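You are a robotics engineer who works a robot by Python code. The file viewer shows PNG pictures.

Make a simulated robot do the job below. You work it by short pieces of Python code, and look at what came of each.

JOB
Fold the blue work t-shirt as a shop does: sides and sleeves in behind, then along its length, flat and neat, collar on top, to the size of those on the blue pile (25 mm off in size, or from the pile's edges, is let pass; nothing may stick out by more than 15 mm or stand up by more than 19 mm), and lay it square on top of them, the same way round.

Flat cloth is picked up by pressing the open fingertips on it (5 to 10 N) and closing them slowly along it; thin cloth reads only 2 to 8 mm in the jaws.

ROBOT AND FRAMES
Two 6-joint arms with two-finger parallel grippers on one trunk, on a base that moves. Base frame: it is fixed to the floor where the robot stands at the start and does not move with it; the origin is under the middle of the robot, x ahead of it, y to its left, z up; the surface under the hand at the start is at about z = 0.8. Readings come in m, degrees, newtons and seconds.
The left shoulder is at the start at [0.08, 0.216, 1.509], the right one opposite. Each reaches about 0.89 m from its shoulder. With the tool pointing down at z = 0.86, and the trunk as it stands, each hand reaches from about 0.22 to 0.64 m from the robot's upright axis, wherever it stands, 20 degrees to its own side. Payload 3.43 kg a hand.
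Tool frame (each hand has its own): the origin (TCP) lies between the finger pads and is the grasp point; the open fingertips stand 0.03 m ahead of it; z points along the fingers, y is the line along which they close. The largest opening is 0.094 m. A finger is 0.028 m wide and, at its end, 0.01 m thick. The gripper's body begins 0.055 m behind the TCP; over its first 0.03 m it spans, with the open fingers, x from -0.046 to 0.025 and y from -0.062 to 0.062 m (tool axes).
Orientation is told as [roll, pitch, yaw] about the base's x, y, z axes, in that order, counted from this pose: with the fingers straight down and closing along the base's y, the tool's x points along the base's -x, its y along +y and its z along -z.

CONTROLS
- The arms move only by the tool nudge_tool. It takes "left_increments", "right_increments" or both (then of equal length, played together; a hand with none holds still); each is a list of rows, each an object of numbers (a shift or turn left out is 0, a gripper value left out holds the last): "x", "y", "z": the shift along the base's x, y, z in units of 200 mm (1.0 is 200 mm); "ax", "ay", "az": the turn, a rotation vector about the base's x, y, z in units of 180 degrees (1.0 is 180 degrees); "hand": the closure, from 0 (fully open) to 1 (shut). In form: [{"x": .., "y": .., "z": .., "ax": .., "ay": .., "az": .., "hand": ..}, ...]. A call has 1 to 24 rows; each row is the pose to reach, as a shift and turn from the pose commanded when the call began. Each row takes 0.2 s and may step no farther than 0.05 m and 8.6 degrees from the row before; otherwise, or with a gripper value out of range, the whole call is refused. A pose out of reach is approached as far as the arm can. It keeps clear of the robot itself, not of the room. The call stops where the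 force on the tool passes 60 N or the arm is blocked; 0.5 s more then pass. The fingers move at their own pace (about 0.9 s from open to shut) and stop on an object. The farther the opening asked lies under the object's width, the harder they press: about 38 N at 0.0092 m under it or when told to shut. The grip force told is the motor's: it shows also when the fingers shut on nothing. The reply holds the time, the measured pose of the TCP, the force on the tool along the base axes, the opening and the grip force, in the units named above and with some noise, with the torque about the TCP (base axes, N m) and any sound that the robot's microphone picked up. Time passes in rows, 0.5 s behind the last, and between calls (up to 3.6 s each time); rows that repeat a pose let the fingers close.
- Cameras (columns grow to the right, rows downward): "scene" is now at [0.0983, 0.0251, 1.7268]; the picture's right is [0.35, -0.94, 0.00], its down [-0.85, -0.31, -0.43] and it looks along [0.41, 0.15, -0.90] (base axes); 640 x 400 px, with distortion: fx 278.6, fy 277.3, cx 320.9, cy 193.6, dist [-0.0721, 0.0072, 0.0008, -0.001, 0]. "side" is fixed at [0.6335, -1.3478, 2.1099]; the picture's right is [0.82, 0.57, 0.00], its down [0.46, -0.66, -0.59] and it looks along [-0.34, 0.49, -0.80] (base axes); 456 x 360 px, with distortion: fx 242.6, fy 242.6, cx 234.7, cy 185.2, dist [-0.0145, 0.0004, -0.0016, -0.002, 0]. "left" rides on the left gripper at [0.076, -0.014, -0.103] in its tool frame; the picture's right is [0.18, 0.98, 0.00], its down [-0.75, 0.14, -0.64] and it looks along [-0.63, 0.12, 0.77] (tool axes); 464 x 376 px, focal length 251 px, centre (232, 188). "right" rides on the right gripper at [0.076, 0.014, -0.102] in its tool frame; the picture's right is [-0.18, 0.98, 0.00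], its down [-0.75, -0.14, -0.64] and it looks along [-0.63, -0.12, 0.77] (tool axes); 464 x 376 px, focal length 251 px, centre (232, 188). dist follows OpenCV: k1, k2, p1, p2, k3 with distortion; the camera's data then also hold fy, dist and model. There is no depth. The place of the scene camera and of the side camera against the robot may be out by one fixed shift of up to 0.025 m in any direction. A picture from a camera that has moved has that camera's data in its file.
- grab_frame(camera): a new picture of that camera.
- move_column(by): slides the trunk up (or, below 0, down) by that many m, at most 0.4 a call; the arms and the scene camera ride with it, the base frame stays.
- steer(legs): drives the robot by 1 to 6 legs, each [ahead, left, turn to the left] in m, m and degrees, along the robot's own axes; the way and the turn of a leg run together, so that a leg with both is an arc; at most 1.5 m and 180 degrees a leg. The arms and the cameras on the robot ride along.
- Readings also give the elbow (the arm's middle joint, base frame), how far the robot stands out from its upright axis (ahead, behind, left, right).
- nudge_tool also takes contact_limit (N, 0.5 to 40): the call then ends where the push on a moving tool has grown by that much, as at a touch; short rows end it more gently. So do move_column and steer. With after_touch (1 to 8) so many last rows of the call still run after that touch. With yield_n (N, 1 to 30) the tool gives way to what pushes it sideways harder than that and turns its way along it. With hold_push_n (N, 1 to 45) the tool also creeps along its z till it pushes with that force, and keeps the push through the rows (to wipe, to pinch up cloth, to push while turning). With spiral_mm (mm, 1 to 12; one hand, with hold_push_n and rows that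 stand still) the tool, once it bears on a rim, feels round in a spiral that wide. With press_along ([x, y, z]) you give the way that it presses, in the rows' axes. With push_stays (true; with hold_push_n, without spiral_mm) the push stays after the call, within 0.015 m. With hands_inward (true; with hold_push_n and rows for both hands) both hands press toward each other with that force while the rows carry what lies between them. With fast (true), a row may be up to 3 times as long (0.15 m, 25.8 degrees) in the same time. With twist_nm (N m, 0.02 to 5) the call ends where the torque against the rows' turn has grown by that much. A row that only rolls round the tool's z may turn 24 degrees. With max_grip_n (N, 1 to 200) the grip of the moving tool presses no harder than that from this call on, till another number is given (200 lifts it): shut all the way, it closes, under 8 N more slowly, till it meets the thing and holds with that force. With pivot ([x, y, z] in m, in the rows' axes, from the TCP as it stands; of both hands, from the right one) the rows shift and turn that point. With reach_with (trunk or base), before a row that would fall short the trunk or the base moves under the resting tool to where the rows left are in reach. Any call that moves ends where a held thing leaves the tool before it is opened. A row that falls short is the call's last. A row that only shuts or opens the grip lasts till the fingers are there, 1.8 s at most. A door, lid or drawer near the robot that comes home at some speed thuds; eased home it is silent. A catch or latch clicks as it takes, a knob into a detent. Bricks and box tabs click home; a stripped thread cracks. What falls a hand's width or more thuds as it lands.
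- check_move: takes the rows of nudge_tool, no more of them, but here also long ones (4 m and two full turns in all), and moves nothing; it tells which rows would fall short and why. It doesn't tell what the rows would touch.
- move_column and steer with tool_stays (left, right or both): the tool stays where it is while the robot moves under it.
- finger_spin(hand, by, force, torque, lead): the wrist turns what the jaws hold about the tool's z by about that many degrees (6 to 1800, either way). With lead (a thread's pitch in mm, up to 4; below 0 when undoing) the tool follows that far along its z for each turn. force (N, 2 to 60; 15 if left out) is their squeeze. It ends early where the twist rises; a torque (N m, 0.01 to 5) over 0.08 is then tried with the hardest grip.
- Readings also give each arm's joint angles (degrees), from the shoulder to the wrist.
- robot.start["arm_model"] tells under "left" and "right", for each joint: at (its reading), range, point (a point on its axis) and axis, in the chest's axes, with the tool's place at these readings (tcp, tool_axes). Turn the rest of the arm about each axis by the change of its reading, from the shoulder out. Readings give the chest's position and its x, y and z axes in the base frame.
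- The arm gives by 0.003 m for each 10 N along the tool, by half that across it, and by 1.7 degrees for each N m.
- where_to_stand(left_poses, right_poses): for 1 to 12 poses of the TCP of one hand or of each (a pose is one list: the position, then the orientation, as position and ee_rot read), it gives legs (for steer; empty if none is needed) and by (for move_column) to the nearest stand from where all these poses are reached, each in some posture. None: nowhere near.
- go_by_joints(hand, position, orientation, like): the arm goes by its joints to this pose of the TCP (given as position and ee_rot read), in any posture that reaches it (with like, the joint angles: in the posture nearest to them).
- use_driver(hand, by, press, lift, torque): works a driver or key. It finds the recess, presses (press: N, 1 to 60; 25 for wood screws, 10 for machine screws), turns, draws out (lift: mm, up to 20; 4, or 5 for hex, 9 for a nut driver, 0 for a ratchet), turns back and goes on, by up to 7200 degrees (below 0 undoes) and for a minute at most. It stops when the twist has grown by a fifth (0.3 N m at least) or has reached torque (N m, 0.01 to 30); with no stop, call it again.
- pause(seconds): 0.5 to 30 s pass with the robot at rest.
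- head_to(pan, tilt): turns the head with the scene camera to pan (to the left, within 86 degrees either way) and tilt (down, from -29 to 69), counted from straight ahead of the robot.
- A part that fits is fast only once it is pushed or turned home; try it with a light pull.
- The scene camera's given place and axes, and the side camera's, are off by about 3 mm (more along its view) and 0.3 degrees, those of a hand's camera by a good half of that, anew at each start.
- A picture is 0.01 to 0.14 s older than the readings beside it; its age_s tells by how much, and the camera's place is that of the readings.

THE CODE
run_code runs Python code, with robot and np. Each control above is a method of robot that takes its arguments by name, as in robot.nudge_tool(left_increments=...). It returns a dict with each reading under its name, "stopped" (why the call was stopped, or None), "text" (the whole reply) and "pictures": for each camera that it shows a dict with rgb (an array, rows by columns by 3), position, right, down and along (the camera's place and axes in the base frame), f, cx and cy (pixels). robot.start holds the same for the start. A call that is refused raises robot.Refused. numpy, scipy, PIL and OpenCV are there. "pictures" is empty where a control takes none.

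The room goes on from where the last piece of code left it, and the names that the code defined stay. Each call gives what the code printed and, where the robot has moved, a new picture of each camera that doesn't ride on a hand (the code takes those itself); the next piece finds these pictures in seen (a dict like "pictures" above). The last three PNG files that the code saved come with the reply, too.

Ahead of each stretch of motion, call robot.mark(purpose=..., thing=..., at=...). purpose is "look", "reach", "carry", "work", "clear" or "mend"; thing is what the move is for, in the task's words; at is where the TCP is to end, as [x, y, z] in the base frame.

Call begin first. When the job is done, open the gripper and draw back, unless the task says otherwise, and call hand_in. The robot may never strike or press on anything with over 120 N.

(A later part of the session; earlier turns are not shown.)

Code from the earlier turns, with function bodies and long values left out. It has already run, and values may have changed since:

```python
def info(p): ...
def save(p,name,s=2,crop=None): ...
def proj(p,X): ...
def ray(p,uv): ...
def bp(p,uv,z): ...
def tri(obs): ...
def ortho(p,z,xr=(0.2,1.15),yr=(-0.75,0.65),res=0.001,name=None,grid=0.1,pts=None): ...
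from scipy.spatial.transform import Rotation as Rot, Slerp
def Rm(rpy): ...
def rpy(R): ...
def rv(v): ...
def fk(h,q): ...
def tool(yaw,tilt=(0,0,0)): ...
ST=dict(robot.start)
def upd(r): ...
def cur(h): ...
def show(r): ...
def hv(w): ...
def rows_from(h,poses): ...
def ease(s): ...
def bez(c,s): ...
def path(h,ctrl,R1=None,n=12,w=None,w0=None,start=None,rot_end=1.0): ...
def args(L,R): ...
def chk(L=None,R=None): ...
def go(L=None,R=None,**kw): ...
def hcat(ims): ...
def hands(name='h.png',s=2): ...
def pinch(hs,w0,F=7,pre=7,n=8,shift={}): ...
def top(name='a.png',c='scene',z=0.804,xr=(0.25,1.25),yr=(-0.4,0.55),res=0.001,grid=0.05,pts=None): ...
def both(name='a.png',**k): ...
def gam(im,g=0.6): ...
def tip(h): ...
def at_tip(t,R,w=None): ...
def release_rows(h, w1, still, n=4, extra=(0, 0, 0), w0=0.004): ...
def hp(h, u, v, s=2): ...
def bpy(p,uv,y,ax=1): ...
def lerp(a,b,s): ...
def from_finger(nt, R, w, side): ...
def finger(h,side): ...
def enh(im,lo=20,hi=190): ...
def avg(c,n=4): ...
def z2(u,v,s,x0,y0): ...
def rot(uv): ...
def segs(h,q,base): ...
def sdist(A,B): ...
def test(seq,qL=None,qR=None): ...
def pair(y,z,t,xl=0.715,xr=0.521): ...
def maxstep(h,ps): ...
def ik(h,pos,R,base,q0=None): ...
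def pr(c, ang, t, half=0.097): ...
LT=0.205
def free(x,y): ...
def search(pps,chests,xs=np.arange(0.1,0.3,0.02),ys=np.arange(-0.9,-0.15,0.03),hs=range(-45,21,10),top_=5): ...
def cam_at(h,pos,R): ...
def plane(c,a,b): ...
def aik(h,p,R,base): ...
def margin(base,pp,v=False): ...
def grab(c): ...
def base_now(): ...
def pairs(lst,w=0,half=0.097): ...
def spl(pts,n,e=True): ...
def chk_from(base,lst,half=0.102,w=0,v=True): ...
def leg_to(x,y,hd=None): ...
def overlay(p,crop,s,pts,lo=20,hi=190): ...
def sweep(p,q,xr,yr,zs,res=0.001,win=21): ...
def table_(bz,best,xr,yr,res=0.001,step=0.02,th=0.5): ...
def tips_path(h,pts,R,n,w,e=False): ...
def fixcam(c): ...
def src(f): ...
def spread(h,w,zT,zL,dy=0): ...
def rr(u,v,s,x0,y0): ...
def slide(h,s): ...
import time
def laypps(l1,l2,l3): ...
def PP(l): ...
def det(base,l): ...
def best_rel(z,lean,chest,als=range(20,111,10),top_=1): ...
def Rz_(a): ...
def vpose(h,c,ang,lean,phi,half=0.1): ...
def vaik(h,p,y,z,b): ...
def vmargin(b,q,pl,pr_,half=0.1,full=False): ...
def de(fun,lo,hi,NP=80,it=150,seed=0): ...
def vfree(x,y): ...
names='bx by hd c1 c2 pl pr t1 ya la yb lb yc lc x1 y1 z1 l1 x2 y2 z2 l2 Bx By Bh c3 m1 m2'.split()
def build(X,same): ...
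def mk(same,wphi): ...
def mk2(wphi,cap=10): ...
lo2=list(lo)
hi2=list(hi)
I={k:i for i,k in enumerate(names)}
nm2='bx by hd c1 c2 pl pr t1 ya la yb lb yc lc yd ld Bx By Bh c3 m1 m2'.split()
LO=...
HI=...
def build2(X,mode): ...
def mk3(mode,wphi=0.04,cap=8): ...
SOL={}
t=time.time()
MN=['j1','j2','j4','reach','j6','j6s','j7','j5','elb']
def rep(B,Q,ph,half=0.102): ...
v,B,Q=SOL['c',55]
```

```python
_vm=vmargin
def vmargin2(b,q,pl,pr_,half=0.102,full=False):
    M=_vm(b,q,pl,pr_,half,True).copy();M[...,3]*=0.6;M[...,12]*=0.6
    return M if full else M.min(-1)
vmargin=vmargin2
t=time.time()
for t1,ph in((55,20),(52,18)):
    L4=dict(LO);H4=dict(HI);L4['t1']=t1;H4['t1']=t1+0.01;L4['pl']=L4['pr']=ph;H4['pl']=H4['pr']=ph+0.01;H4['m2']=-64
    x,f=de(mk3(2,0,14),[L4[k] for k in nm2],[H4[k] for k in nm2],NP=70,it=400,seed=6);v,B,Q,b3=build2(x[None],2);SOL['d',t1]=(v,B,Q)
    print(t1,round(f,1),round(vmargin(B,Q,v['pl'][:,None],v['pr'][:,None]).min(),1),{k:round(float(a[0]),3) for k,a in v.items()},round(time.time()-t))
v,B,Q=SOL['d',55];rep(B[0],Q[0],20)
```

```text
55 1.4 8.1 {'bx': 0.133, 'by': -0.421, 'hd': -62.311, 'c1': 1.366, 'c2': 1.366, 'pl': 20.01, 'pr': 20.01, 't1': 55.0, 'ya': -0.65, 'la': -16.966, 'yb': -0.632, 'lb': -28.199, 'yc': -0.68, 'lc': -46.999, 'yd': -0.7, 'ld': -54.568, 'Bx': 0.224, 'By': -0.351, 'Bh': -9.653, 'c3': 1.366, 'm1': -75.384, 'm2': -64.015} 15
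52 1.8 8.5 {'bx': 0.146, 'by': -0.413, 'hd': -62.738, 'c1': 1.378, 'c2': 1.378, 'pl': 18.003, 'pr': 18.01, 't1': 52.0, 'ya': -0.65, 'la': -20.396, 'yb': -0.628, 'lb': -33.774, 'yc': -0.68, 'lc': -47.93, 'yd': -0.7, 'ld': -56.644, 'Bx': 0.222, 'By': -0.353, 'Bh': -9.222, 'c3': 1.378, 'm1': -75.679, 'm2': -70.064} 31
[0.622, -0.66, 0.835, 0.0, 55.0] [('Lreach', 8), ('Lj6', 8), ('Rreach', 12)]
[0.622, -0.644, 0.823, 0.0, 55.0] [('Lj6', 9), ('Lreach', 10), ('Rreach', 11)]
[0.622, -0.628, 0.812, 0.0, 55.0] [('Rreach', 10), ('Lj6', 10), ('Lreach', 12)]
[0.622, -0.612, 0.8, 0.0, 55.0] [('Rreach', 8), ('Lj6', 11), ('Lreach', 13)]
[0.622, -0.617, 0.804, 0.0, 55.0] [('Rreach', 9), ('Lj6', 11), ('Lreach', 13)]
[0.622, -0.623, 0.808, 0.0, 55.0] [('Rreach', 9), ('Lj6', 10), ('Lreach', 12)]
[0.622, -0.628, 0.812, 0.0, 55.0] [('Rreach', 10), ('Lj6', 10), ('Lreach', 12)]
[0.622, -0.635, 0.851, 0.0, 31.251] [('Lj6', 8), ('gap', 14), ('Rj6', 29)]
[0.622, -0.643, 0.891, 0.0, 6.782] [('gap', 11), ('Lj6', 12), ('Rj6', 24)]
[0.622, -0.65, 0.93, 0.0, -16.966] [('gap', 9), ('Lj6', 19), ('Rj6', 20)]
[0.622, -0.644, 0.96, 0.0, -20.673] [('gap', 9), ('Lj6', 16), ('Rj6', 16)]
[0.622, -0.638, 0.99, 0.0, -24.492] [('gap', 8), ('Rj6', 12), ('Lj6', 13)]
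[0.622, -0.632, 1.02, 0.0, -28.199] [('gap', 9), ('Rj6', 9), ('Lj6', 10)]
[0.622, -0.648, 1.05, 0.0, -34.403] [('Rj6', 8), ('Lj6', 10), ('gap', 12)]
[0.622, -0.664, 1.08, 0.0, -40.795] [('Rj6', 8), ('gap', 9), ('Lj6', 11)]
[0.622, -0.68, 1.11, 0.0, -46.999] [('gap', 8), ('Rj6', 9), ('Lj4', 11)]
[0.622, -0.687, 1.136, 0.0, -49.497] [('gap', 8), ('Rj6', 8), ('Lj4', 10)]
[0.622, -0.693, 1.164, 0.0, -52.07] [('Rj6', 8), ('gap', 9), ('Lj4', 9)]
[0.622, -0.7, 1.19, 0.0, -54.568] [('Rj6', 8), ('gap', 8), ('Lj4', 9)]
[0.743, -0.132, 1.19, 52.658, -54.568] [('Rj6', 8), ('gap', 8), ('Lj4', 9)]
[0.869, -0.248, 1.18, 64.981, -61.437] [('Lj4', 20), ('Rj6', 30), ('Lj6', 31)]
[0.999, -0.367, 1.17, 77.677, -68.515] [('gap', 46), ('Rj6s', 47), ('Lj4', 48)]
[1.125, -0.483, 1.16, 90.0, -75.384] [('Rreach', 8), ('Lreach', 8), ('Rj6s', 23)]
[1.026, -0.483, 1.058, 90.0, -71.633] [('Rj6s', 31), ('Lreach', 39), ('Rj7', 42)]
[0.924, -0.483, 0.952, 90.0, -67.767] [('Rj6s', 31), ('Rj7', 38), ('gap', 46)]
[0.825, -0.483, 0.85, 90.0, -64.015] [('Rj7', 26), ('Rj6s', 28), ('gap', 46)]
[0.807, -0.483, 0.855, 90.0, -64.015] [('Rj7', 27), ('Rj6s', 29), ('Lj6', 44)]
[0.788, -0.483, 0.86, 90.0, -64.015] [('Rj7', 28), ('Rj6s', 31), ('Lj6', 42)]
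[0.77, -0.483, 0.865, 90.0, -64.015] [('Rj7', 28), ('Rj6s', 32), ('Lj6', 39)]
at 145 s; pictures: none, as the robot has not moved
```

```python
PHI=19;HALF=0.102
def prf(c,ang,t,half=None,phi=None):
    half=HALF if half is None else half;phi=PHI if phi is None else phi
    Rz=rv([0,0,ang]);u=Rz[:,0];out=[]
    for sg,yaw in((1,-180),(-1,0)):
        Rr=Rz@rv([t,0,0])@rv([0,-phi,0])@Rm([0,0,yaw])
        out.append(at_tip(np.array(c)+sg*u*half,Rr)[:2])
    return out
a=prf([0.622,-0.628,0.812],0,55);p_,y_,z_=vpose('left',np.array([0.622,-0.628,0.812]),np.array(0.),np.array(55.),np.array(19.),0.102);print(a[0][0]-p_,a[0][1][:,2]-z_,a[0][1][:,1]-y_)
def pairsf(lst,w=0,**k):
    Lp=[];Rp=[]
    for e in lst:
        a,b=prf(e[0],e[1],e[2],**k);ww=e[3] if len(e)>3 else w
        Lp.append((a[0],a[1],ww));Rp.append((b[0],b[1],ww))
    return Lp,Rp
def chk_fromf(base,lst,w=0,n=500):
    b=base_now();T=rv([0,0,b[2]-base[2]]);Lp,Rp=pairsf(lst,w=w)
    f=lambda ps:[(T@(p-[base[0],base[1],base[3]])+[b[0],b[1],b[3]],T@R,w) for p,R,w in ps]
    t=robot.check_move(**args(f(Lp),f(Rp)))['text'];print(np.round(base,3),t[:n]);return t
B1=(0.138,-0.418,-62.5,1.37);B2=(0.223,-0.352,-9.5,1.37)
liftW=[[0.622,-0.628,0.812,0,54],[0.622,-0.634,0.86,0,28],[0.622,-0.645,0.93,0,-12],[0.622,-0.645,1.02,0,-30],[0.622,-0.675,1.11,0,-47],[0.622,-0.70,1.19,0,-56]]
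pre=[([0.58,-0.62,0.95],0,30),([0.622,-0.69,0.87],0,54),([0.622,-0.66,0.83],0,54),([0.622,-0.612,0.80],0,54)]
chk_fromf(B1,pre+[(w[:3],w[3],w[4]) for w in liftW[:1]]+spl(liftW,18,False))
layW=[[0.745,-0.135,1.19,53,-56],[0.93,-0.31,1.185,71,-66],[1.125,-0.483,1.16,90,-75],[0.98,-0.483,1.01,90,-70],[0.825,-0.483,0.85,90,-66],[0.77,-0.483,0.865,90,-66]]
chk_fromf(B2,[(w[:3],w[3],w[4]) for w in layW[:1]]+spl(layW[:3],10,False)+spl(layW[2:],10,False))
```

```text
[0. 0. 0.] [0.00000000e+00 0.00000000e+00 1.11022302e-16] [1.15792630e-16 1.11022302e-16 0.00000000e+00]
[  0.138  -0.418 -62.5     1.37 ] left hand would fall short: row 1, 2 (row 1: joint 5 at its end (1 is at the shoulder); short by 0.179 m and 18.0 degrees; another posture of the arm reaches the last pose; with reach_with the robot looks for a place from which the rows are in reach)
right hand would fall short: row 1, 2, 12, 13, 14, 15, 16, 17, 18, 19, 20, 21, 22, 23 (row 1: the arm would meet the other arm; short by 0.081 m and 10.0 degrees; no clear posture reaches the last pose from here; it does with the base -0.141 m ahead
[ 0.223 -0.352 -9.5    1.37 ] right hand would fall short: row 1, 2, 3 (row 1: the arm would meet the robot's body; short by 0.192 m and 30.0 degrees; another posture of the arm reaches the last pose; with reach_with the robot looks for a place from which the rows are in reach)
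at 145 s; pictures: scene, side
```

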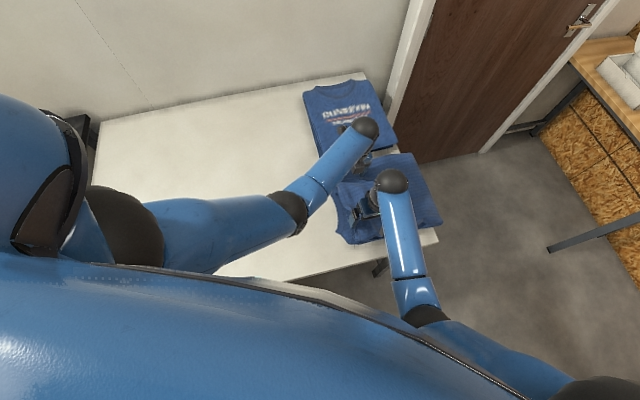

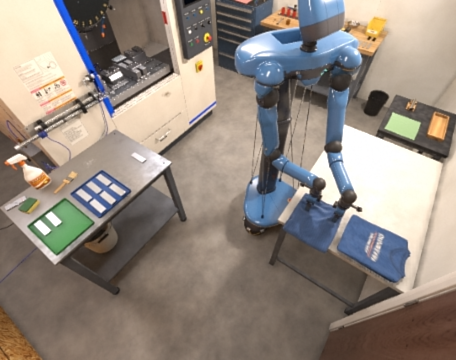

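```python
lw=spl(liftW,18,False)
for e in lw: print(np.round(e[0],3),round(e[2]))
pre=[([0.622,-0.69,0.87],0,54),([0.622,-0.66,0.83],0,54),([0.622,-0.612,0.80],0,54)]
t=chk_fromf(B1,[([0.56,-0.70,0.90],0,20)]+pre+lw,n=900)
t=chk_fromf(B1,[([0.62,-0.65,0.93],0,-12)]+lw[7:],n=900)
```

```text
[ 0.622 -0.63   0.828] 45
[ 0.622 -0.632  0.844] 37
[ 0.622 -0.634  0.86 ] 28
[ 0.622 -0.637  0.876] 18
[ 0.622 -0.64   0.89 ] 9
[ 0.622 -0.643  0.905] -1
[ 0.622 -0.645  0.922] -9
[ 0.622 -0.645  0.942] -15
[ 0.622 -0.645  0.965] -20
[ 0.622 -0.645  0.991] -25
[ 0.622 -0.645  1.016] -29
[ 0.622 -0.648  1.04 ] -34
[ 0.622 -0.655  1.063] -39
[ 0.622 -0.666  1.086] -43
[ 0.622 -0.675  1.11 ] -47
[ 0.622 -0.683  1.136] -50
[ 0.622 -0.692  1.163] -53
[ 0.622 -0.7    1.19 ] -56
[  0.138  -0.418 -62.5     1.37 ] right hand would fall short: row 11, 12, 13, 14, 15, 16, 17, 18, 19, 20, 21, 22 (row 11: the arm would meet the robot's body; short by 0.013 m and 6.0 degrees; no clear posture reaches the last pose from here; it does with the base -0.141 m ahead and 0.141 to the left; with reach_with the robot looks for a place from which the rows are in reach)
[  0.138  -0.418 -62.5     1.37 ] right hand would fall short: row 1, 2, 3, 4, 5, 6, 7, 8, 9, 10, 11, 12 (row 1: the arm would meet the robot's body; short by 0.038 m and 5.0 degrees; no clear posture reaches the last pose from here; it does with the base -0.141 m ahead and 0.141 to the left; with reach_with the robot looks for a place from which the rows are in reach)
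at 145 s; pictures: scene, side
```

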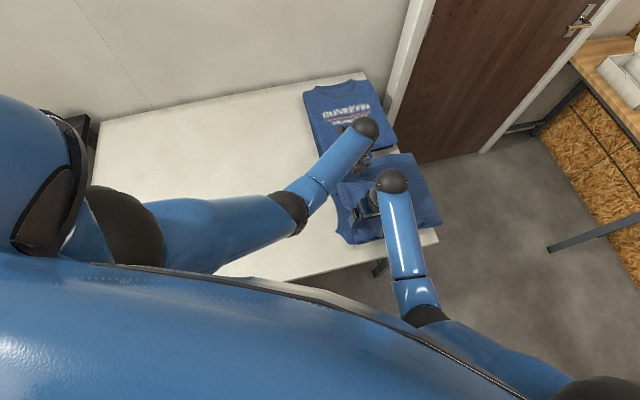

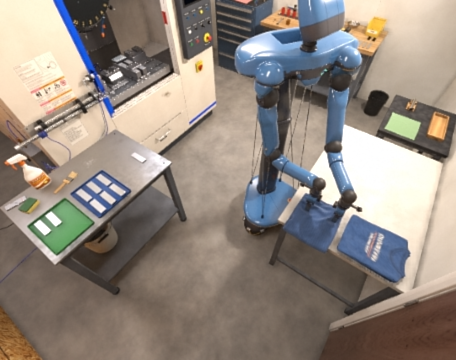

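```python
import re
b=base_now();Tb=rv([0,0,b[2]]);Ob=np.array([b[0],b[1],b[3]])
def rel2w(p,Rr): return (Tb@np.array(p)+Ob,Tb@Rr,None)
Lpark=rel2w([0.35,0.55,-0.5],Tb.T@cur('left')[1])
def probe(W0,W1,n=23):
    # wrist from W0 to W1 (chest frame), tool pointing down and outward
    Rs=[]
    for s in np.linspace(0,1,n):
        W=np.array(W0)+(np.array(W1)-W0)*s;d=W-[0.0797,-0.2156,0];az=np.degrees(np.arctan2(d[1],d[0]))
        Rr=rv([0,0,az])@rv([0,-50,0])@Rm([0,0,0]);Rs.append(rel2w(W+LT*Rr[:,2],Rr))
    Rs=[rel2w([0.5,-0.1,-0.5],Rm([0,0,20]))]+Rs
    t=robot.check_move(**args([Lpark]*len(Rs),Rs))['text']
    m=re.search(r'right hand would fall short: row (\d+)[^(]*\(row \d+: ([^;]*)',t)
    if not m: return None
    k=int(m.group(1))-2;p,Rr,_=Rs[max(k,0)+1];a=aik('right',p,Rr,b)
    return k,m.group(2),np.round(Tb.T@(a['E']-Ob),3).tolist(),round(a['j1']),round(a['j2']),np.round(Tb.T@(a['seg'][1][1]-Ob),3).tolist()
for dz in(-0.1,-0.25,-0.4):
    for r in(0.36,0.44,0.52):
        if np.hypot(r,dz)>0.66: continue
        out=None
        # sweep in azimuth from 35 to 100 degrees
        Rs=[rel2w([0.5,-0.1,-0.5],Rm([0,0,20]))]
        azs=np.linspace(30,96,23)
        for az in azs:
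            Rr=rv([0,0,az])@rv([0,-50,0])@Rm([0,0,0]);W=np.array([0.0797+r*np.cos(np.radians(az)),-0.2156+r*np.sin(np.radians(az)),dz]);Rs.append(rel2w(W+LT*Rr[:,2],Rr))
        Lp=rel2w([0.1,0.7,-0.45],Rm([0,0,-130]))
        t=robot.check_move(**args([Lp]*len(Rs),Rs))['text']
        m=re.search(r'right hand would fall short: row (\d+)[^(]*\(row \d+: ([^;]*)',t)
        if m:
            k=int(m.group(1))-1;a=aik('right',Rs[k][0],Rs[k][1],b);print(dz,r,k,m.group(2),'E',np.round(Tb.T@(a['E']-Ob),3),'j1,j2',round(a['j1']),round(a['j2']),'left' in t)
        else: print(dz,r,'ok')
for e in lw[4:8]:
    p,Rr=prf(e[0],e[1],e[2])[1];a=aik('right',p,Rr,B1);print(np.round(rv([0,0,-B1[2]])@(a['E']-[B1[0],B1[1],B1[3]]),3),round(a['j1']),round(a['j2']))
```

```text
-0.1 0.36 11 the arm would meet the robot's body E [ 0.151 -0.092 -0.335] j1,j2 60 17 True
-0.1 0.44 11 the arm would meet the robot's body E [ 0.178 -0.046 -0.307] j1,j2 60 27 True
-0.1 0.52 11 the arm would meet the robot's body E [ 0.203 -0.002 -0.267] j1,j2 60 37 True
-0.25 0.36 11 the arm would meet the robot's body E [ 0.109 -0.164 -0.359] j1,j2 60 4 True
-0.25 0.44 11 the arm would meet the robot's body E [ 0.146 -0.101 -0.339] j1,j2 60 16 True
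-0.25 0.52 11 the arm would meet the robot's body E [ 0.182 -0.039 -0.302] j1,j2 60 28 True
-0.4 0.36 11 the arm would meet the robot's body E [ 0.101 -0.179 -0.362] j1,j2 60 1 True
-0.4 0.44 11 the arm would meet the robot's body E [ 0.142 -0.107 -0.342] j1,j2 60 14 True
-0.4 0.52 11 the arm would meet the robot's body E [ 0.189 -0.026 -0.291] j1,j2 60 31 True
[ 0.175 -0.093 -0.329] 52 20
[ 0.166 -0.087 -0.33 ] 56 19
[ 0.158 -0.08  -0.329] 60 20
[ 0.153 -0.073 -0.327] 63 20
at 145 s; pictures: scene, side
```

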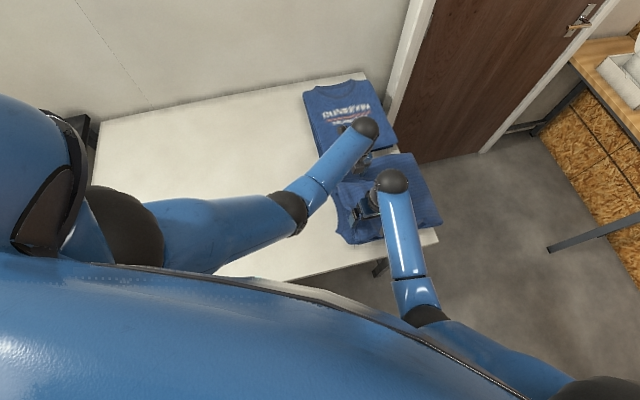

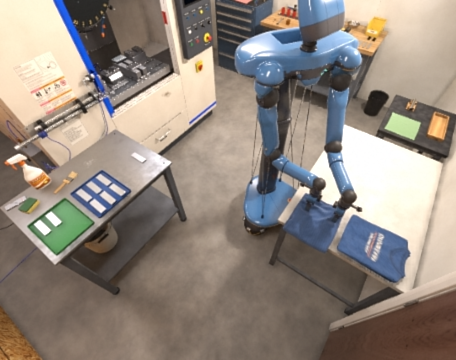

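```python
def vmargin3(b,q,pl,pr_,half=0.102,full=False):
    o=np.ones_like(q[...,0]);M=_vm(b,q,pl,pr_,half,True).copy();M[...,3]*=0.6;M[...,12]*=0.6
    for h,ph,k,sg in(('left',pl,0,1),('right',pr_,9,-1)):
        p,y,z=vpose(h,q[...,:3],q[...,3],q[...,4],ph*o,half);W=p-LT*z;hd=np.radians(b[...,2]);c,s=np.cos(hd),np.sin(hd)
        dx=W[...,0]-(b[...,0]+0.0797*c-sg*0.2156*s);dy=W[...,1]-(b[...,1]+0.0797*s+sg*0.2156*c)
        j1=(np.degrees(np.arctan2(dy,dx)-hd)+180)%360-180
        M[...,k]=np.minimum(M[...,k],(58+sg*j1)*1.5)
    return M if full else M.min(-1)
vmargin=vmargin3
t=time.time()
for mode,t1,ph in((2,52,20),(0,52,20),(0,45,20),(0,52,30)):
    L4=dict(LO);H4=dict(HI);L4['t1']=t1;H4['t1']=t1+0.01;H4['pl']=H4['pr']=ph;H4['m2']=-62;L4['yd']=-0.76;L4['yc']=-0.72;L4['yb']=-0.69;L4['ya']=-0.66;H4['hd']=-10;L4['by']=-0.9
    x,f=de(mk3(mode,0.02,10),[L4[k] for k in nm2],[H4[k] for k in nm2],NP=60,it=330,seed=6);v,B,Q,b3=build2(x[None],mode);SOL['e',mode,t1,ph]=(v,B,Q)
    print(mode,t1,round(f,1),round(vmargin(B,Q,v['pl'][:,None],v['pr'][:,None]).min(),1),{k:round(float(a[0]),3) for k,a in v.items()},round(time.time()-t))
```

```text
2 52 -2.6 5.1 {'bx': 0.23, 'by': -0.348, 'hd': -70.332, 'c1': 1.4, 'c2': 1.4, 'pl': 19.998, 'pr': 20.0, 't1': 52.009, 'ya': -0.66, 'la': -14.691, 'yb': -0.689, 'lb': -21.627, 'yc': -0.72, 'lc': -31.634, 'yd': -0.76, 'ld': -44.355, 'Bx': 0.23, 'By': -0.347, 'Bh': -9.888, 'c3': 1.4, 'm1': -75.768, 'm2': -64.946} 11
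0 52 -0.1 8.4 {'bx': 0.047, 'by': -0.429, 'hd': -56.011, 'c1': 1.279, 'c2': 1.455, 'pl': 19.999, 'pr': 19.998, 't1': 52.0, 'ya': -0.647, 'la': 35.024, 'yb': -0.689, 'lb': 8.54, 'yc': -0.701, 'lc': -13.082, 'yd': -0.76, 'ld': -30.188, 'Bx': 0.259, 'By': -0.316, 'Bh': -11.558, 'c3': 1.435, 'm1': -71.555, 'm2': -62.0} 23
0 45 1.9 10.0 {'bx': 0.087, 'by': -0.378, 'hd': -59.916, 'c1': 1.316, 'c2': 1.43, 'pl': 19.992, 'pr': 19.187, 't1': 45.01, 'ya': -0.658, 'la': 12.586, 'yb': -0.65, 'lb': -4.727, 'yc': -0.72, 'lc': -23.011, 'yd': -0.76, 'ld': -35.388, 'Bx': 0.26, 'By': -0.315, 'Bh': -11.801, 'c3': 1.43, 'm1': -69.934, 'm2': -62.155} 34
0 52 1.3 10.0 {'bx': 0.074, 'by': -0.398, 'hd': -55.281, 'c1': 1.287, 'c2': 1.408, 'pl': 27.032, 'pr': 29.516, 't1': 52.008, 'ya': -0.66, 'la': 18.777, 'yb': -0.65, 'lb': -8.886, 'yc': -0.696, 'lc': -20.083, 'yd': -0.76, 'ld': -43.959, 'Bx': 0.26, 'By': -0.315, 'Bh': -11.912, 'c3': 1.334, 'm1': -78.472, 'm2': -62.304} 45
at 145 s; pictures: none, as the robot has not moved
```

```python
nm3='bx by hd c1 c2 pl pr t1 ya la yb lb yc lc xd yd ad ld Bx By Bh c3 m1 m2'.split()
def build3(X,mode):
    v={k:X[:,i] for i,k in enumerate(nm3)};o=np.ones(len(X));S=lambda *a:np.stack([x*o for x in a],-1)
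    v['pr']=v['pl']
    if mode==1: v['c3']=v['c2']
    if mode==2: v['c2']=v['c3']=v['c1']
    b1=S(v['bx'],v['by'],v['hd'],v['c1']);b2=S(v['bx'],v['by'],v['hd'],v['c2']);b3=S(v['Bx'],v['By'],v['Bh'],v['c3'])
    dc=v['c2']-v['c1']
    W=[(b1,S(0.622,-0.66,0.835,0,v['t1'])),(b1,S(0.622,-0.612,0.80,0,v['t1'])),(b1,S(0.622,-0.628,0.812,0,v['t1'])),
       (b1,S(0.622,v['ya'],0.86,0,v['la'])),(b2,S(0.622,v['ya'],0.86+dc,0,v['la'])),(b2,S(0.622,v['yb'],(0.86+dc+1.125)/2,0,v['lb'])),(b2,S(0.622,v['yc'],1.125,0,v['lc'])),(b2,S(v['xd'],v['yd'],1.19,v['ad'],v['ld']))]
    dh=np.radians(v['Bh']-v['hd']);dx=v['xd']-v['bx'];dy=v['yd']-v['by']
    e=S(v['Bx']+dx*np.cos(dh)-dy*np.sin(dh),v['By']+dx*np.sin(dh)+dy*np.cos(dh),1.19,v['ad']+v['Bh']-v['hd'],v['ld'])
    W2=[(b3,e),(b3,S(1.125,-0.483,1.16,90,v['m1'])),(b3,S(0.825,-0.483,0.85,90,v['m2'])),(b3,S(0.77,-0.483,0.865,90,v['m2']))]
    B=[];Q=[]
    for L_ in[W,W2]:
        for (a,p),(c,q) in zip(L_[:-1],L_[1:]):
            for s in(0,0.33,0.67): B.append(a+(c-a)*s);Q.append(p+(q-p)*s)
        B.append(L_[-1][0]);Q.append(L_[-1][1])
    return v,np.stack(B,1),np.stack(Q,1),b3
def mk4(mode,wphi=0.04,cap=9):
    def fun(X):
        v,B,Q,b3=build3(X,mode);m=vmargin(B,Q,v['pl'][:,None],v['pr'][:,None]).min(1)
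        m=np.minimum(m,np.minimum(vfree(v['bx'],v['by']),vfree(b3[:,0],b3[:,1]))-6)
        m=np.minimum(m,9+500*(v['c2']-v['c1']))
        return np.minimum(m,cap)-wphi*2*abs(v['pl'])-0.01*(np.diff(Q[:,:22,4],axis=1)**2).sum(1)**0.5-2*np.hypot(v['bx']-v['Bx'],v['by']-v['By'])-2*(abs(v['c2']-v['c1'])+abs(v['c3']-v['c2']))+6*(v['yc']+v['yb'])-2*np.hypot(v['xd']-0.622,v['yd']-v['yc'])
    return fun
L5=dict(LO,xd=0.55,ad=0,yd=-0.82,yc=-0.70,yb=-0.68,ya=-0.66,la=0,by=-0.9,bx=-0.05);H5=dict(HI,xd=0.8,ad=35,m2=-62,hd=-10,pl=22,la=70)
t=time.time()
for mode,t1 in((2,52),(1,52),(0,52),(1,58)):
    L5['t1']=t1;H5['t1']=t1+0.01
    x,f=de(mk4(mode,0.02),[L5[k] for k in nm3],[H5[k] for k in nm3],NP=60,it=330,seed=7);v,B,Q,b3=build3(x[None],mode);SOL['f',mode,t1]=(v,B,Q)
    print(mode,t1,round(f,1),round(vmargin(B,Q,v['pl'][:,None],v['pr'][:,None]).min(),1),{k:round(float(a[0]),3) for k,a in v.items()},round(time.time()-t))
```

```text
2 52 -4.9 4.4 {'bx': 0.238, 'by': -0.332, 'hd': -67.659, 'c1': 1.378, 'c2': 1.378, 'pl': 22.0, 'pr': 22.0, 't1': 52.0, 'ya': -0.66, 'la': 0.371, 'yb': -0.627, 'lb': -14.063, 'yc': -0.7, 'lc': -37.151, 'xd': 0.634, 'yd': -0.733, 'ad': 10.683, 'ld': -47.227, 'Bx': 0.226, 'By': -0.353, 'Bh': -9.902, 'c3': 1.378, 'm1': -75.654, 'm2': -70.804} 12
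1 52 -2.1 8.0 {'bx': 0.072, 'by': -0.415, 'hd': -53.959, 'c1': 1.284, 'c2': 1.426, 'pl': 22.0, 'pr': 22.0, 't1': 52.006, 'ya': -0.66, 'la': 1.396, 'yb': -0.659, 'lb': -10.639, 'yc': -0.7, 'lc': -22.248, 'xd': 0.622, 'yd': -0.7, 'ad': 24.785, 'ld': -39.599, 'Bx': 0.26, 'By': -0.317, 'Bh': -11.949, 'c3': 1.426, 'm1': -71.404, 'm2': -62.454} 25
0 52 -0.9 9.0 {'bx': 0.131, 'by': -0.442, 'hd': -50.178, 'c1': 1.347, 'c2': 1.505, 'pl': 21.992, 'pr': 21.992, 't1': 52.006, 'ya': -0.634, 'la': 18.564, 'yb': -0.63, 'lb': -0.153, 'yc': -0.673, 'lc': -11.729, 'xd': 0.654, 'yd': -0.699, 'ad': 34.423, 'ld': -44.221, 'Bx': 0.26, 'By': -0.316, 'Bh': -11.962, 'c3': 1.418, 'm1': -72.193, 'm2': -63.059} 37
1 58 -3.7 6.4 {'bx': 0.081, 'by': -0.441, 'hd': -52.53, 'c1': 1.288, 'c2': 1.436, 'pl': 22.0, 'pr': 22.0, 't1': 58.002, 'ya': -0.66, 'la': 0.068, 'yb': -0.656, 'lb': -7.786, 'yc': -0.7, 'lc': -20.041, 'xd': 0.622, 'yd': -0.7, 'ad': 29.657, 'ld': -38.594, 'Bx': 0.26, 'By': -0.318, 'Bh': -11.902, 'c3': 1.436, 'm1': -71.187, 'm2': -62.009} 49
at 145 s; pictures: none, as the robot has not moved
```

```python
PHI=22
def test_sol(key):
    v,B,Q=SOL[key];B=B[0];Q=Q[0];g=lambda k:float(v[k][0])
    # all rows in the frame of one virtual stand: shift by the stand of each sample
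    b=base_now();Lp=[];Rp=[]
    def add(bb,q):
        T=rv([0,0,b[2]-bb[2]]);a=prf(q[:3],q[3],q[4])
        for lst,(p,Rr) in zip((Lp,Rp),a): lst.append((T@(p-[bb[0],bb[1],bb[3]])+[b[0],b[1],b[3]],T@Rr,0))
    add(B[0],np.array([0.56,-0.72,0.90,0,25]))
    for i in list(range(0,22,1)): add(B[i],Q[i])
    print(key,robot.check_move(**args(Lp,Rp))['text'][:600])
    Lp=Lp[:1]+Lp[-10::3];Rp=Rp[:1]+Rp[-10::3]
    for i in range(22,len(B)): add(B[i],Q[i])
    print(key,len(Lp),robot.check_move(**args(Lp,Rp))['text'][:600])
test_sol(('f',1,52));test_sol(('f',0,52))
v,B,Q=SOL['f',0,52];rep(B[0],Q[0],22)
```

```text
('f', 1, 52) left hand would fall short: row 1, 2 (row 1: joint 5 at its end (1 is at the shoulder); short by 0.059 m and 6.0 degrees; another posture of the arm reaches the last pose; with reach_with the robot looks for a place from which the rows are in reach)
right hand would fall short: row 1 (row 1: the arm would meet the other arm; short by 0.004 m and 0.0 degrees; another posture of the arm reaches the last pose; with reach_with the robot looks for a place from which the rows are in reach)
('f', 1, 52) 15 left hand would fall short: row 1 (row 1: joint 5 at its end (1 is at the shoulder); short by 0.059 m and 6.0 degrees; the last pose is in reach with the trunk moved by 0.05 m; with reach_with the robot looks for a place from which the rows are in reach)
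right hand would fall short: row 1 (row 1: the arm would meet the other arm; short by 0.004 m and 0.0 degrees; another posture of the arm reaches the last pose; with reach_with the robot looks for a place from which the rows are in reach)
('f', 0, 52) every row is in reach
('f', 0, 52) 15 every row is in reach
[0.622, -0.66, 0.835, 0.0, 52.006] [('Lj6', 9), ('Lreach', 9), ('gap', 25)]
[0.622, -0.644, 0.823, 0.0, 52.006] [('Lj6', 10), ('Lreach', 12), ('gap', 24)]
[0.622, -0.628, 0.812, 0.0, 52.006] [('Lj6', 10), ('Lreach', 14), ('gap', 23)]
[0.622, -0.612, 0.8, 0.0, 52.006] [('Lj6', 11), ('Lreach', 16), ('gap', 23)]
[0.622, -0.617, 0.804, 0.0, 52.006] [('Lj6', 11), ('Lreach', 15), ('gap', 23)]
[0.622, -0.623, 0.808, 0.0, 52.006] [('Lj6', 11), ('Lreach', 15), ('gap', 23)]
[0.622, -0.628, 0.812, 0.0, 52.006] [('Lj6', 10), ('Lreach', 14), ('gap', 23)]
[0.622, -0.63, 0.828, 0.0, 40.97] [('Lj6', 9), ('gap', 17), ('Rj6', 32)]
[0.622, -0.632, 0.844, 0.0, 29.6] [('Lj6', 9), ('gap', 14), ('Rj6', 29)]
[0.622, -0.634, 0.86, 0.0, 18.564] [('Lj6', 11), ('gap', 12), ('Rj1', 24)]
[0.622, -0.634, 0.912, 0.0, 18.564] [('Lj6', 11), ('gap', 12), ('Rj1', 24)]
[0.622, -0.634, 0.966, 0.0, 18.564] [('Lj6', 11), ('gap', 12), ('Rj1', 24)]
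[0.622, -0.634, 1.018, 0.0, 18.564] [('Lj6', 11), ('gap', 12), ('Rj1', 24)]
[0.622, -0.632, 1.035, 0.0, 12.387] [('Lj6', 11), ('gap', 11), ('Rj1', 19)]
[0.622, -0.631, 1.054, 0.0, 6.023] [('gap', 10), ('Lj6', 11), ('Rj1', 14)]
[0.622, -0.63, 1.071, 0.0, -0.153] [('gap', 9), ('Rj1', 9), ('Lj6', 11)]
[0.622, -0.644, 1.089, 0.0, -3.973] [('Rj1', 9), ('Lj6', 10), ('gap', 10)]
[0.622, -0.659, 1.107, 0.0, -7.909] [('Rj1', 9), ('Lj6', 9), ('Rj6', 11)]
[0.622, -0.673, 1.125, 0.0, -11.729] [('Rj1', 9), ('Lj6', 9), ('Rj6', 9)]
[0.633, -0.681, 1.146, 11.36, -22.452] [('Rj1', 11), ('Rj6', 12), ('Lj6', 13)]
[0.644, -0.69, 1.169, 23.064, -33.499] [('Rj1', 14), ('Lj6', 19), ('Lj4', 20)]
[0.654, -0.699, 1.19, 34.423, -44.221] [('Lj4', 15), ('Rj1', 20), ('Lj6', 27)]
[0.83, -0.194, 1.19, 72.639, -44.221] [('Lj4', 9), ('Lj6', 9), ('Rj6', 16)]
[0.927, -0.289, 1.18, 78.368, -53.452] [('Lj6', 27), ('Lj4', 28), ('Rj6', 35)]
[1.028, -0.388, 1.17, 84.271, -62.962] [('Lj6', 43), ('gap', 45), ('Rj6s', 47)]
[1.125, -0.483, 1.16, 90.0, -72.193] [('Lreach', 9), ('Rreach', 9), ('Rj7', 27)]
[1.026, -0.483, 1.058, 90.0, -69.179] [('Lreach', 32), ('Rj7', 33), ('Rj6s', 33)]
[0.924, -0.483, 0.952, 90.0, -66.073] [('Rj7', 25), ('Rj6s', 33), ('Lj1', 37)]
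[0.825, -0.483, 0.85, 90.0, -63.059] [('Rj7', 9), ('Lj1', 23), ('Lreach', 28)]
[0.807, -0.483, 0.855, 90.0, -63.059] [('Rj7', 10), ('Lj1', 20), ('Rj6s', 34)]
[0.788, -0.483, 0.86, 90.0, -63.059] [('Rj7', 11), ('Lj1', 17), ('Rj6s', 35)]
[0.77, -0.483, 0.865, 90.0, -63.059] [('Rj7', 12), ('Lj1', 14), ('Lj6', 34)]
at 145 s; pictures: scene, side
```

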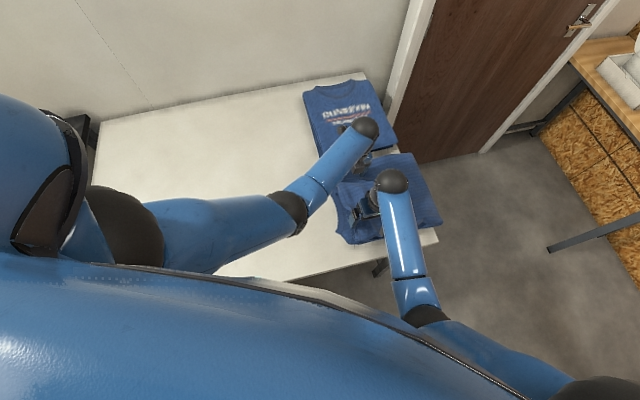

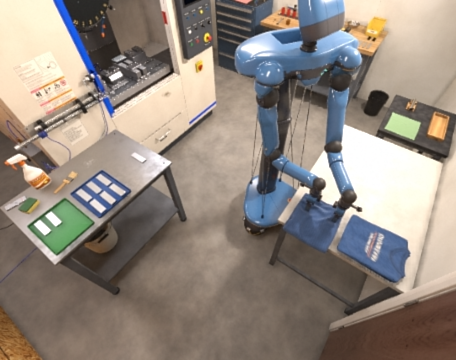

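```python
B1=(0.131,-0.442,-50.2,1.347)
Ls=path('left',[cur('left')[0]+[0,0,0.05],cur('left')[0]+[0.015,0.01,0.08]],rv([10,-8,0])@cur('left')[1],n=6,w=0.094)
Rs=path('right',[cur('right')[0]+[0,0,0.05],cur('right')[0]+[0.0,0.01,0.08]],rv([10,-8,0])@cur('right')[1],n=6,w=0.094)
# turn only once clear of the cloth
for lst,h in((Ls,'left'),(Rs,'right')):
    sl=Slerp([0,1],Rot.from_matrix([cur(h)[1],lst[-1][1]]))
    for i,s in enumerate([0,0.05,0.25,0.55,0.85,1]): lst[i]=(lst[i][0],sl(s).as_matrix(),None if i<2 else 0.094)
print(maxstep('left',Ls),maxstep('right',Rs));c=chk(Ls,Rs)
if 'fall short' not in c['text']:
    robot.mark(purpose='clear',thing='folded blue t-shirt',at=[float(v) for v in Rs[-1][0]])
    r=go(Ls,Rs);hands()
b=base_now();dth=B1[2]-b[2]
# one arc: chord in the frame of the mean heading
ch=rv([0,0,-(b[2]+dth/2)])@[B1[0]-b[0],B1[1]-b[1],0];k=np.radians(dth/2)/np.sin(np.radians(dth/2))
print('arc leg',ch*k,dth,'plain',leg_to(B1[0],B1[1]))
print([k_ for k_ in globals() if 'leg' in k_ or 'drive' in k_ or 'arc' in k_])
```

```text
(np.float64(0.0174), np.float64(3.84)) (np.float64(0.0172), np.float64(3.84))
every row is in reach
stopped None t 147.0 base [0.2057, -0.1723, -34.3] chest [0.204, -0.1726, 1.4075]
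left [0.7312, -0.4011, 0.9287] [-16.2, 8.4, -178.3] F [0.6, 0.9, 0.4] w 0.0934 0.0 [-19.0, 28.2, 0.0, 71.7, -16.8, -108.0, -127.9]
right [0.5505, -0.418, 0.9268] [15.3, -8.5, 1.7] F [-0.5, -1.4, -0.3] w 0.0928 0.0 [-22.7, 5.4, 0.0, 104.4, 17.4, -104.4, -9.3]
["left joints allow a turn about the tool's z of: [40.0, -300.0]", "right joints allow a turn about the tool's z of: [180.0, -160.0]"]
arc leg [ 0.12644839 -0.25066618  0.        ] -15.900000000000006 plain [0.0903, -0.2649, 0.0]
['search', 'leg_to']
at 147 s; pictures: scene, side, h.png
```

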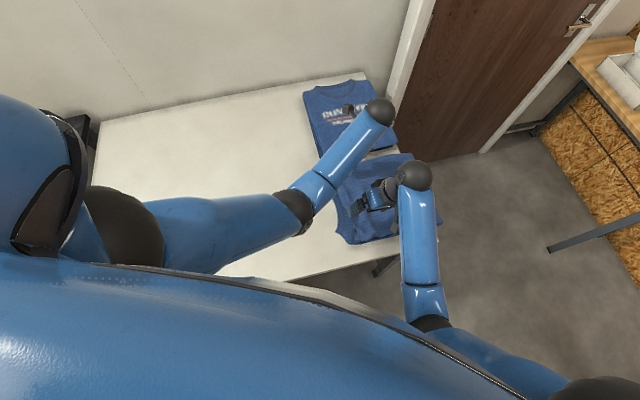

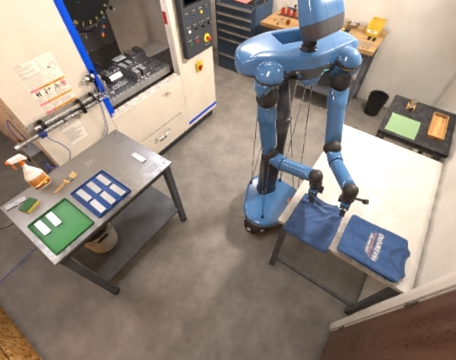

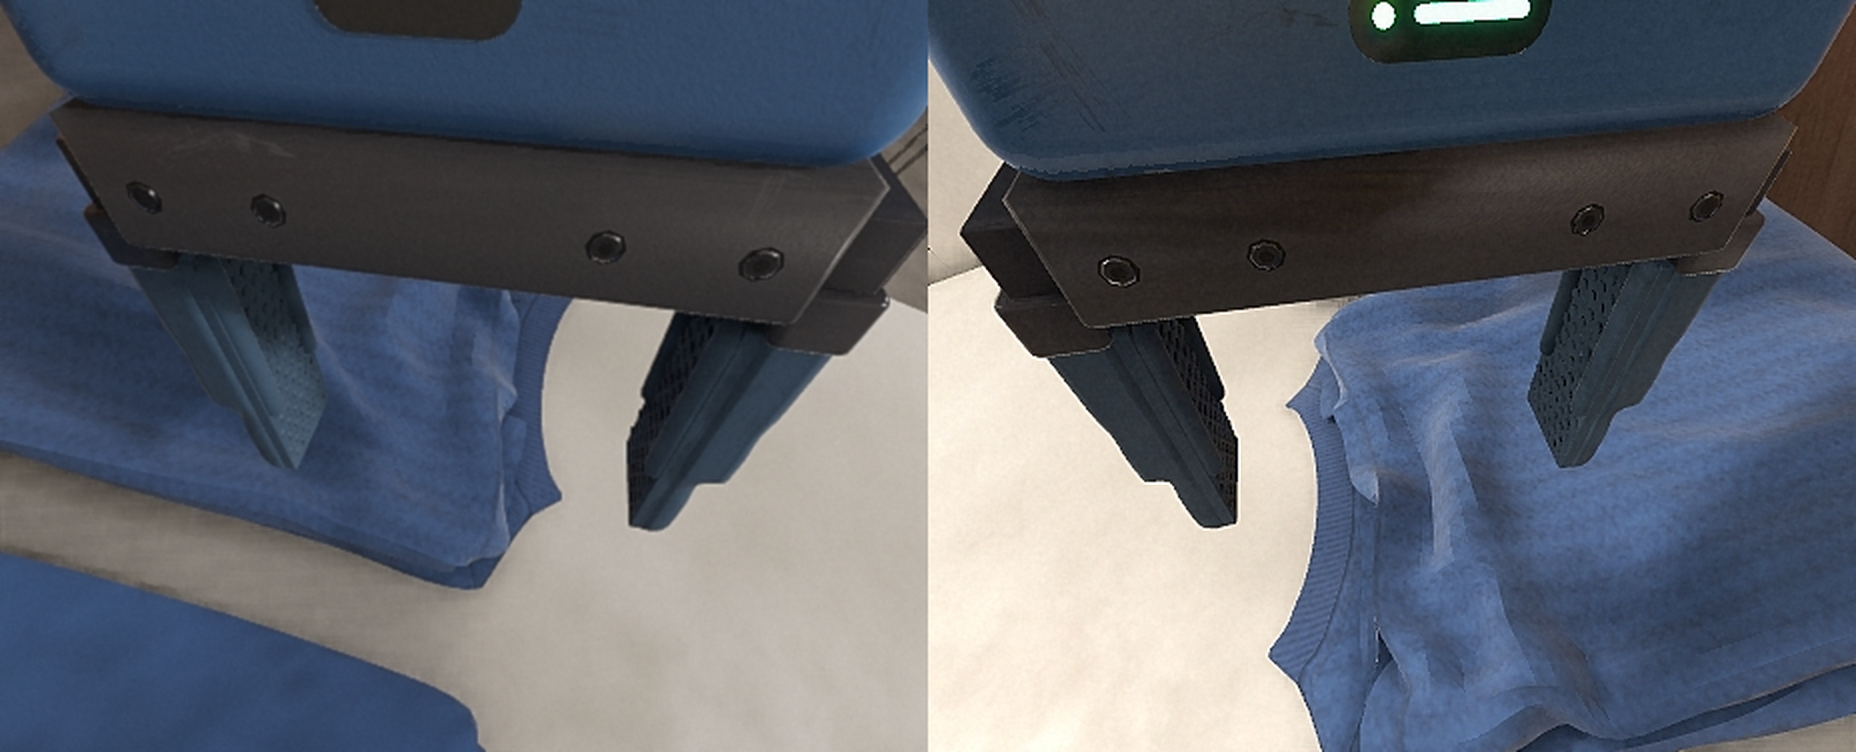

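```python
robot.mark(purpose='reach',thing='folded end of the blue t-shirt',at=[0.51,-0.655,0.83])
r=upd(robot.steer(legs=[[0.1264,-0.2507,-15.9]]));show(r)
print(tip('left'),tip('right'))
if r['stopped'] is None and max(tip('left')[1],tip('right')[1])<-0.73:
    r=upd(robot.move_column(by=round(B1[3]-ST['chest position'][2],3)));show(r)
hands()
s=avg('scene',6);save(s,'s.png',2)
```

```text
stopped None t 149.5 base [0.128, -0.4433, -50.4] chest [0.1265, -0.4458, 1.4075]
left [0.5708, -0.8098, 0.9281] [-16.3, 8.4, 165.7] F [-0.2, -1.1, 0.8] w 0.0934 0.1 [-19.0, 28.2, 0.0, 71.6, -16.8, -107.9, -127.9]
right [0.3922, -0.7759, 0.9261] [15.4, -8.5, -14.3] F [-0.7, 0.2, -0.1] w 0.0928 0.2 [-22.7, 5.3, 0.0, 104.4, 17.4, -104.3, -9.3]
[ 0.57695574 -0.80267985  0.89961474] [ 0.39831037 -0.7692361   0.89749483]
stopped None t 150.8 base [0.1282, -0.443, -50.4] chest [0.1277, -0.4433, 1.348]
left [0.572, -0.8077, 0.8687] [-16.2, 8.4, 165.7] F [0.1, -1.1, 0.3] w 0.0934 0.1 [-19.0, 28.2, 0.0, 71.6, -16.8, -107.9, -127.9]
right [0.3936, -0.7738, 0.8672] [15.3, -8.5, -14.3] F [-2.0, -0.6, 1.0] w 0.0928 0.0 [-22.8, 5.4, 0.0, 104.3, 17.4, -104.3, -9.2]
at 151 s; pictures: scene, side, h.png, s.png
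```

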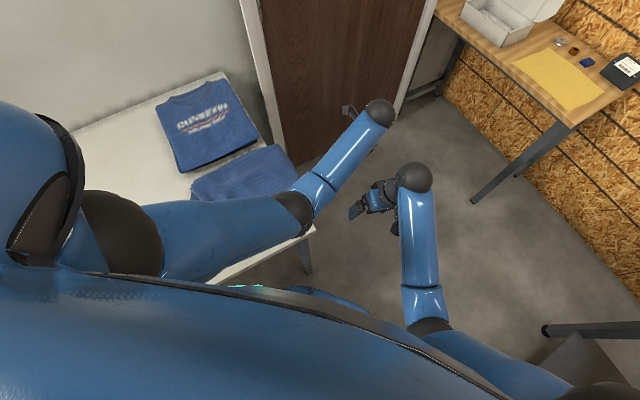

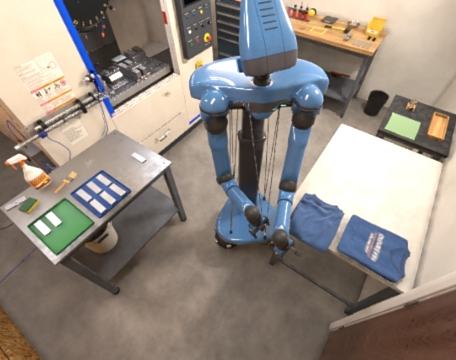

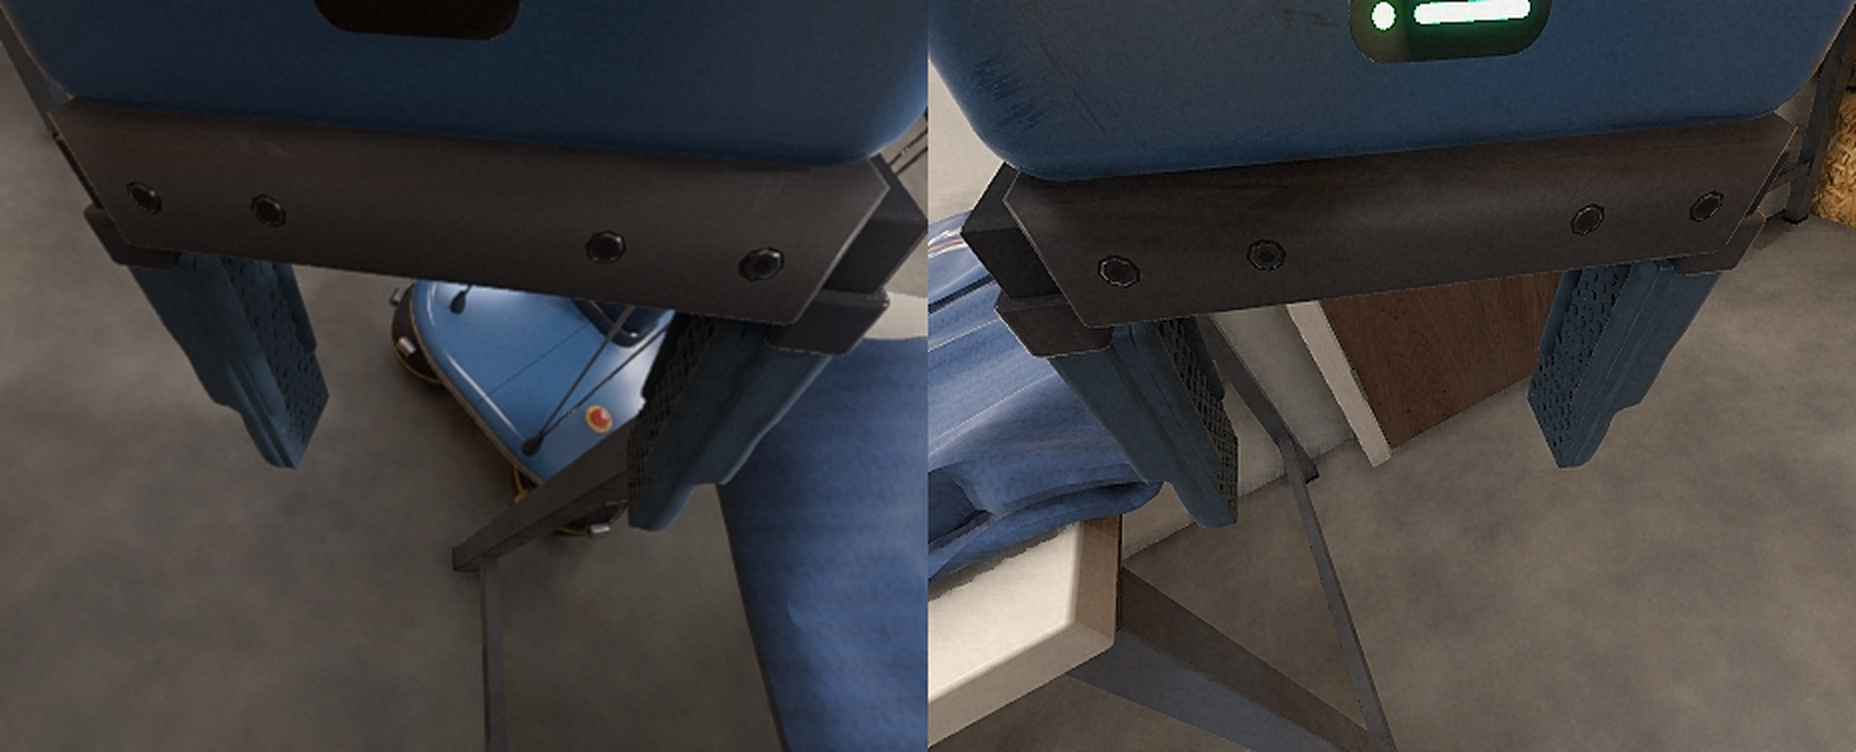

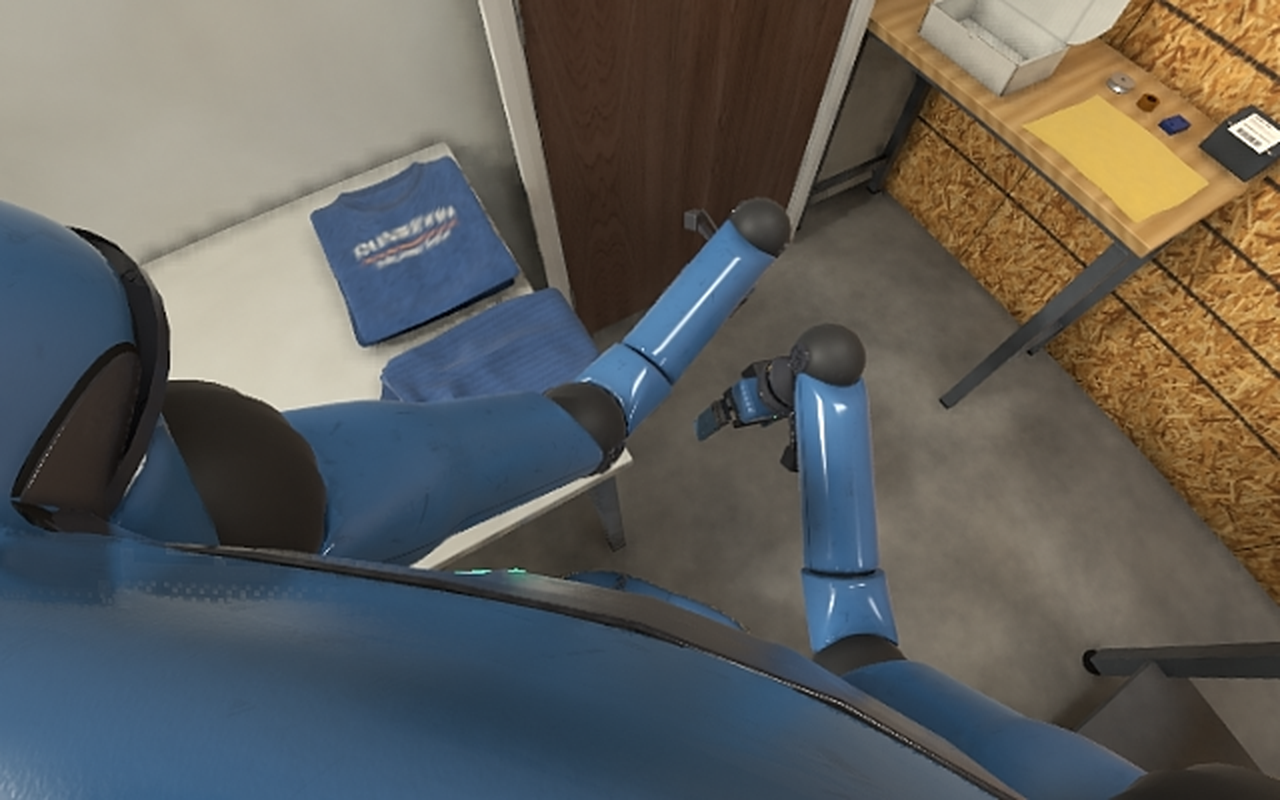

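```python
L=avg('left',6);R=avg('right',6);L1,R1=L,R
Ri=R['rgb'][::-1,::-1]
save(gam(enh(Ri[90:376,0:200],5,200),0.75),'r.png',5)
S1=avg('scene',8);Sd=fixcam('side')
im1=ortho(Sd,0.815,(0.42,1.24),(-0.72,-0.26),0.001,grid=0.05)
im2=ortho(S1,0.815,(0.42,1.24),(-0.72,-0.26),0.001,grid=0.05)
save(hcat([im1,gam(enh(im2,10,200),0.9)]),'a.png',2)
print(R['position'],L['position'],S1['position'])
```

```text
[ 0.3018 -0.7634  0.9576] [ 0.6277 -0.8371  0.9813] [ 0.20105238 -0.50180146  1.5664    ]
at 151 s; pictures: r.png, a.png
```

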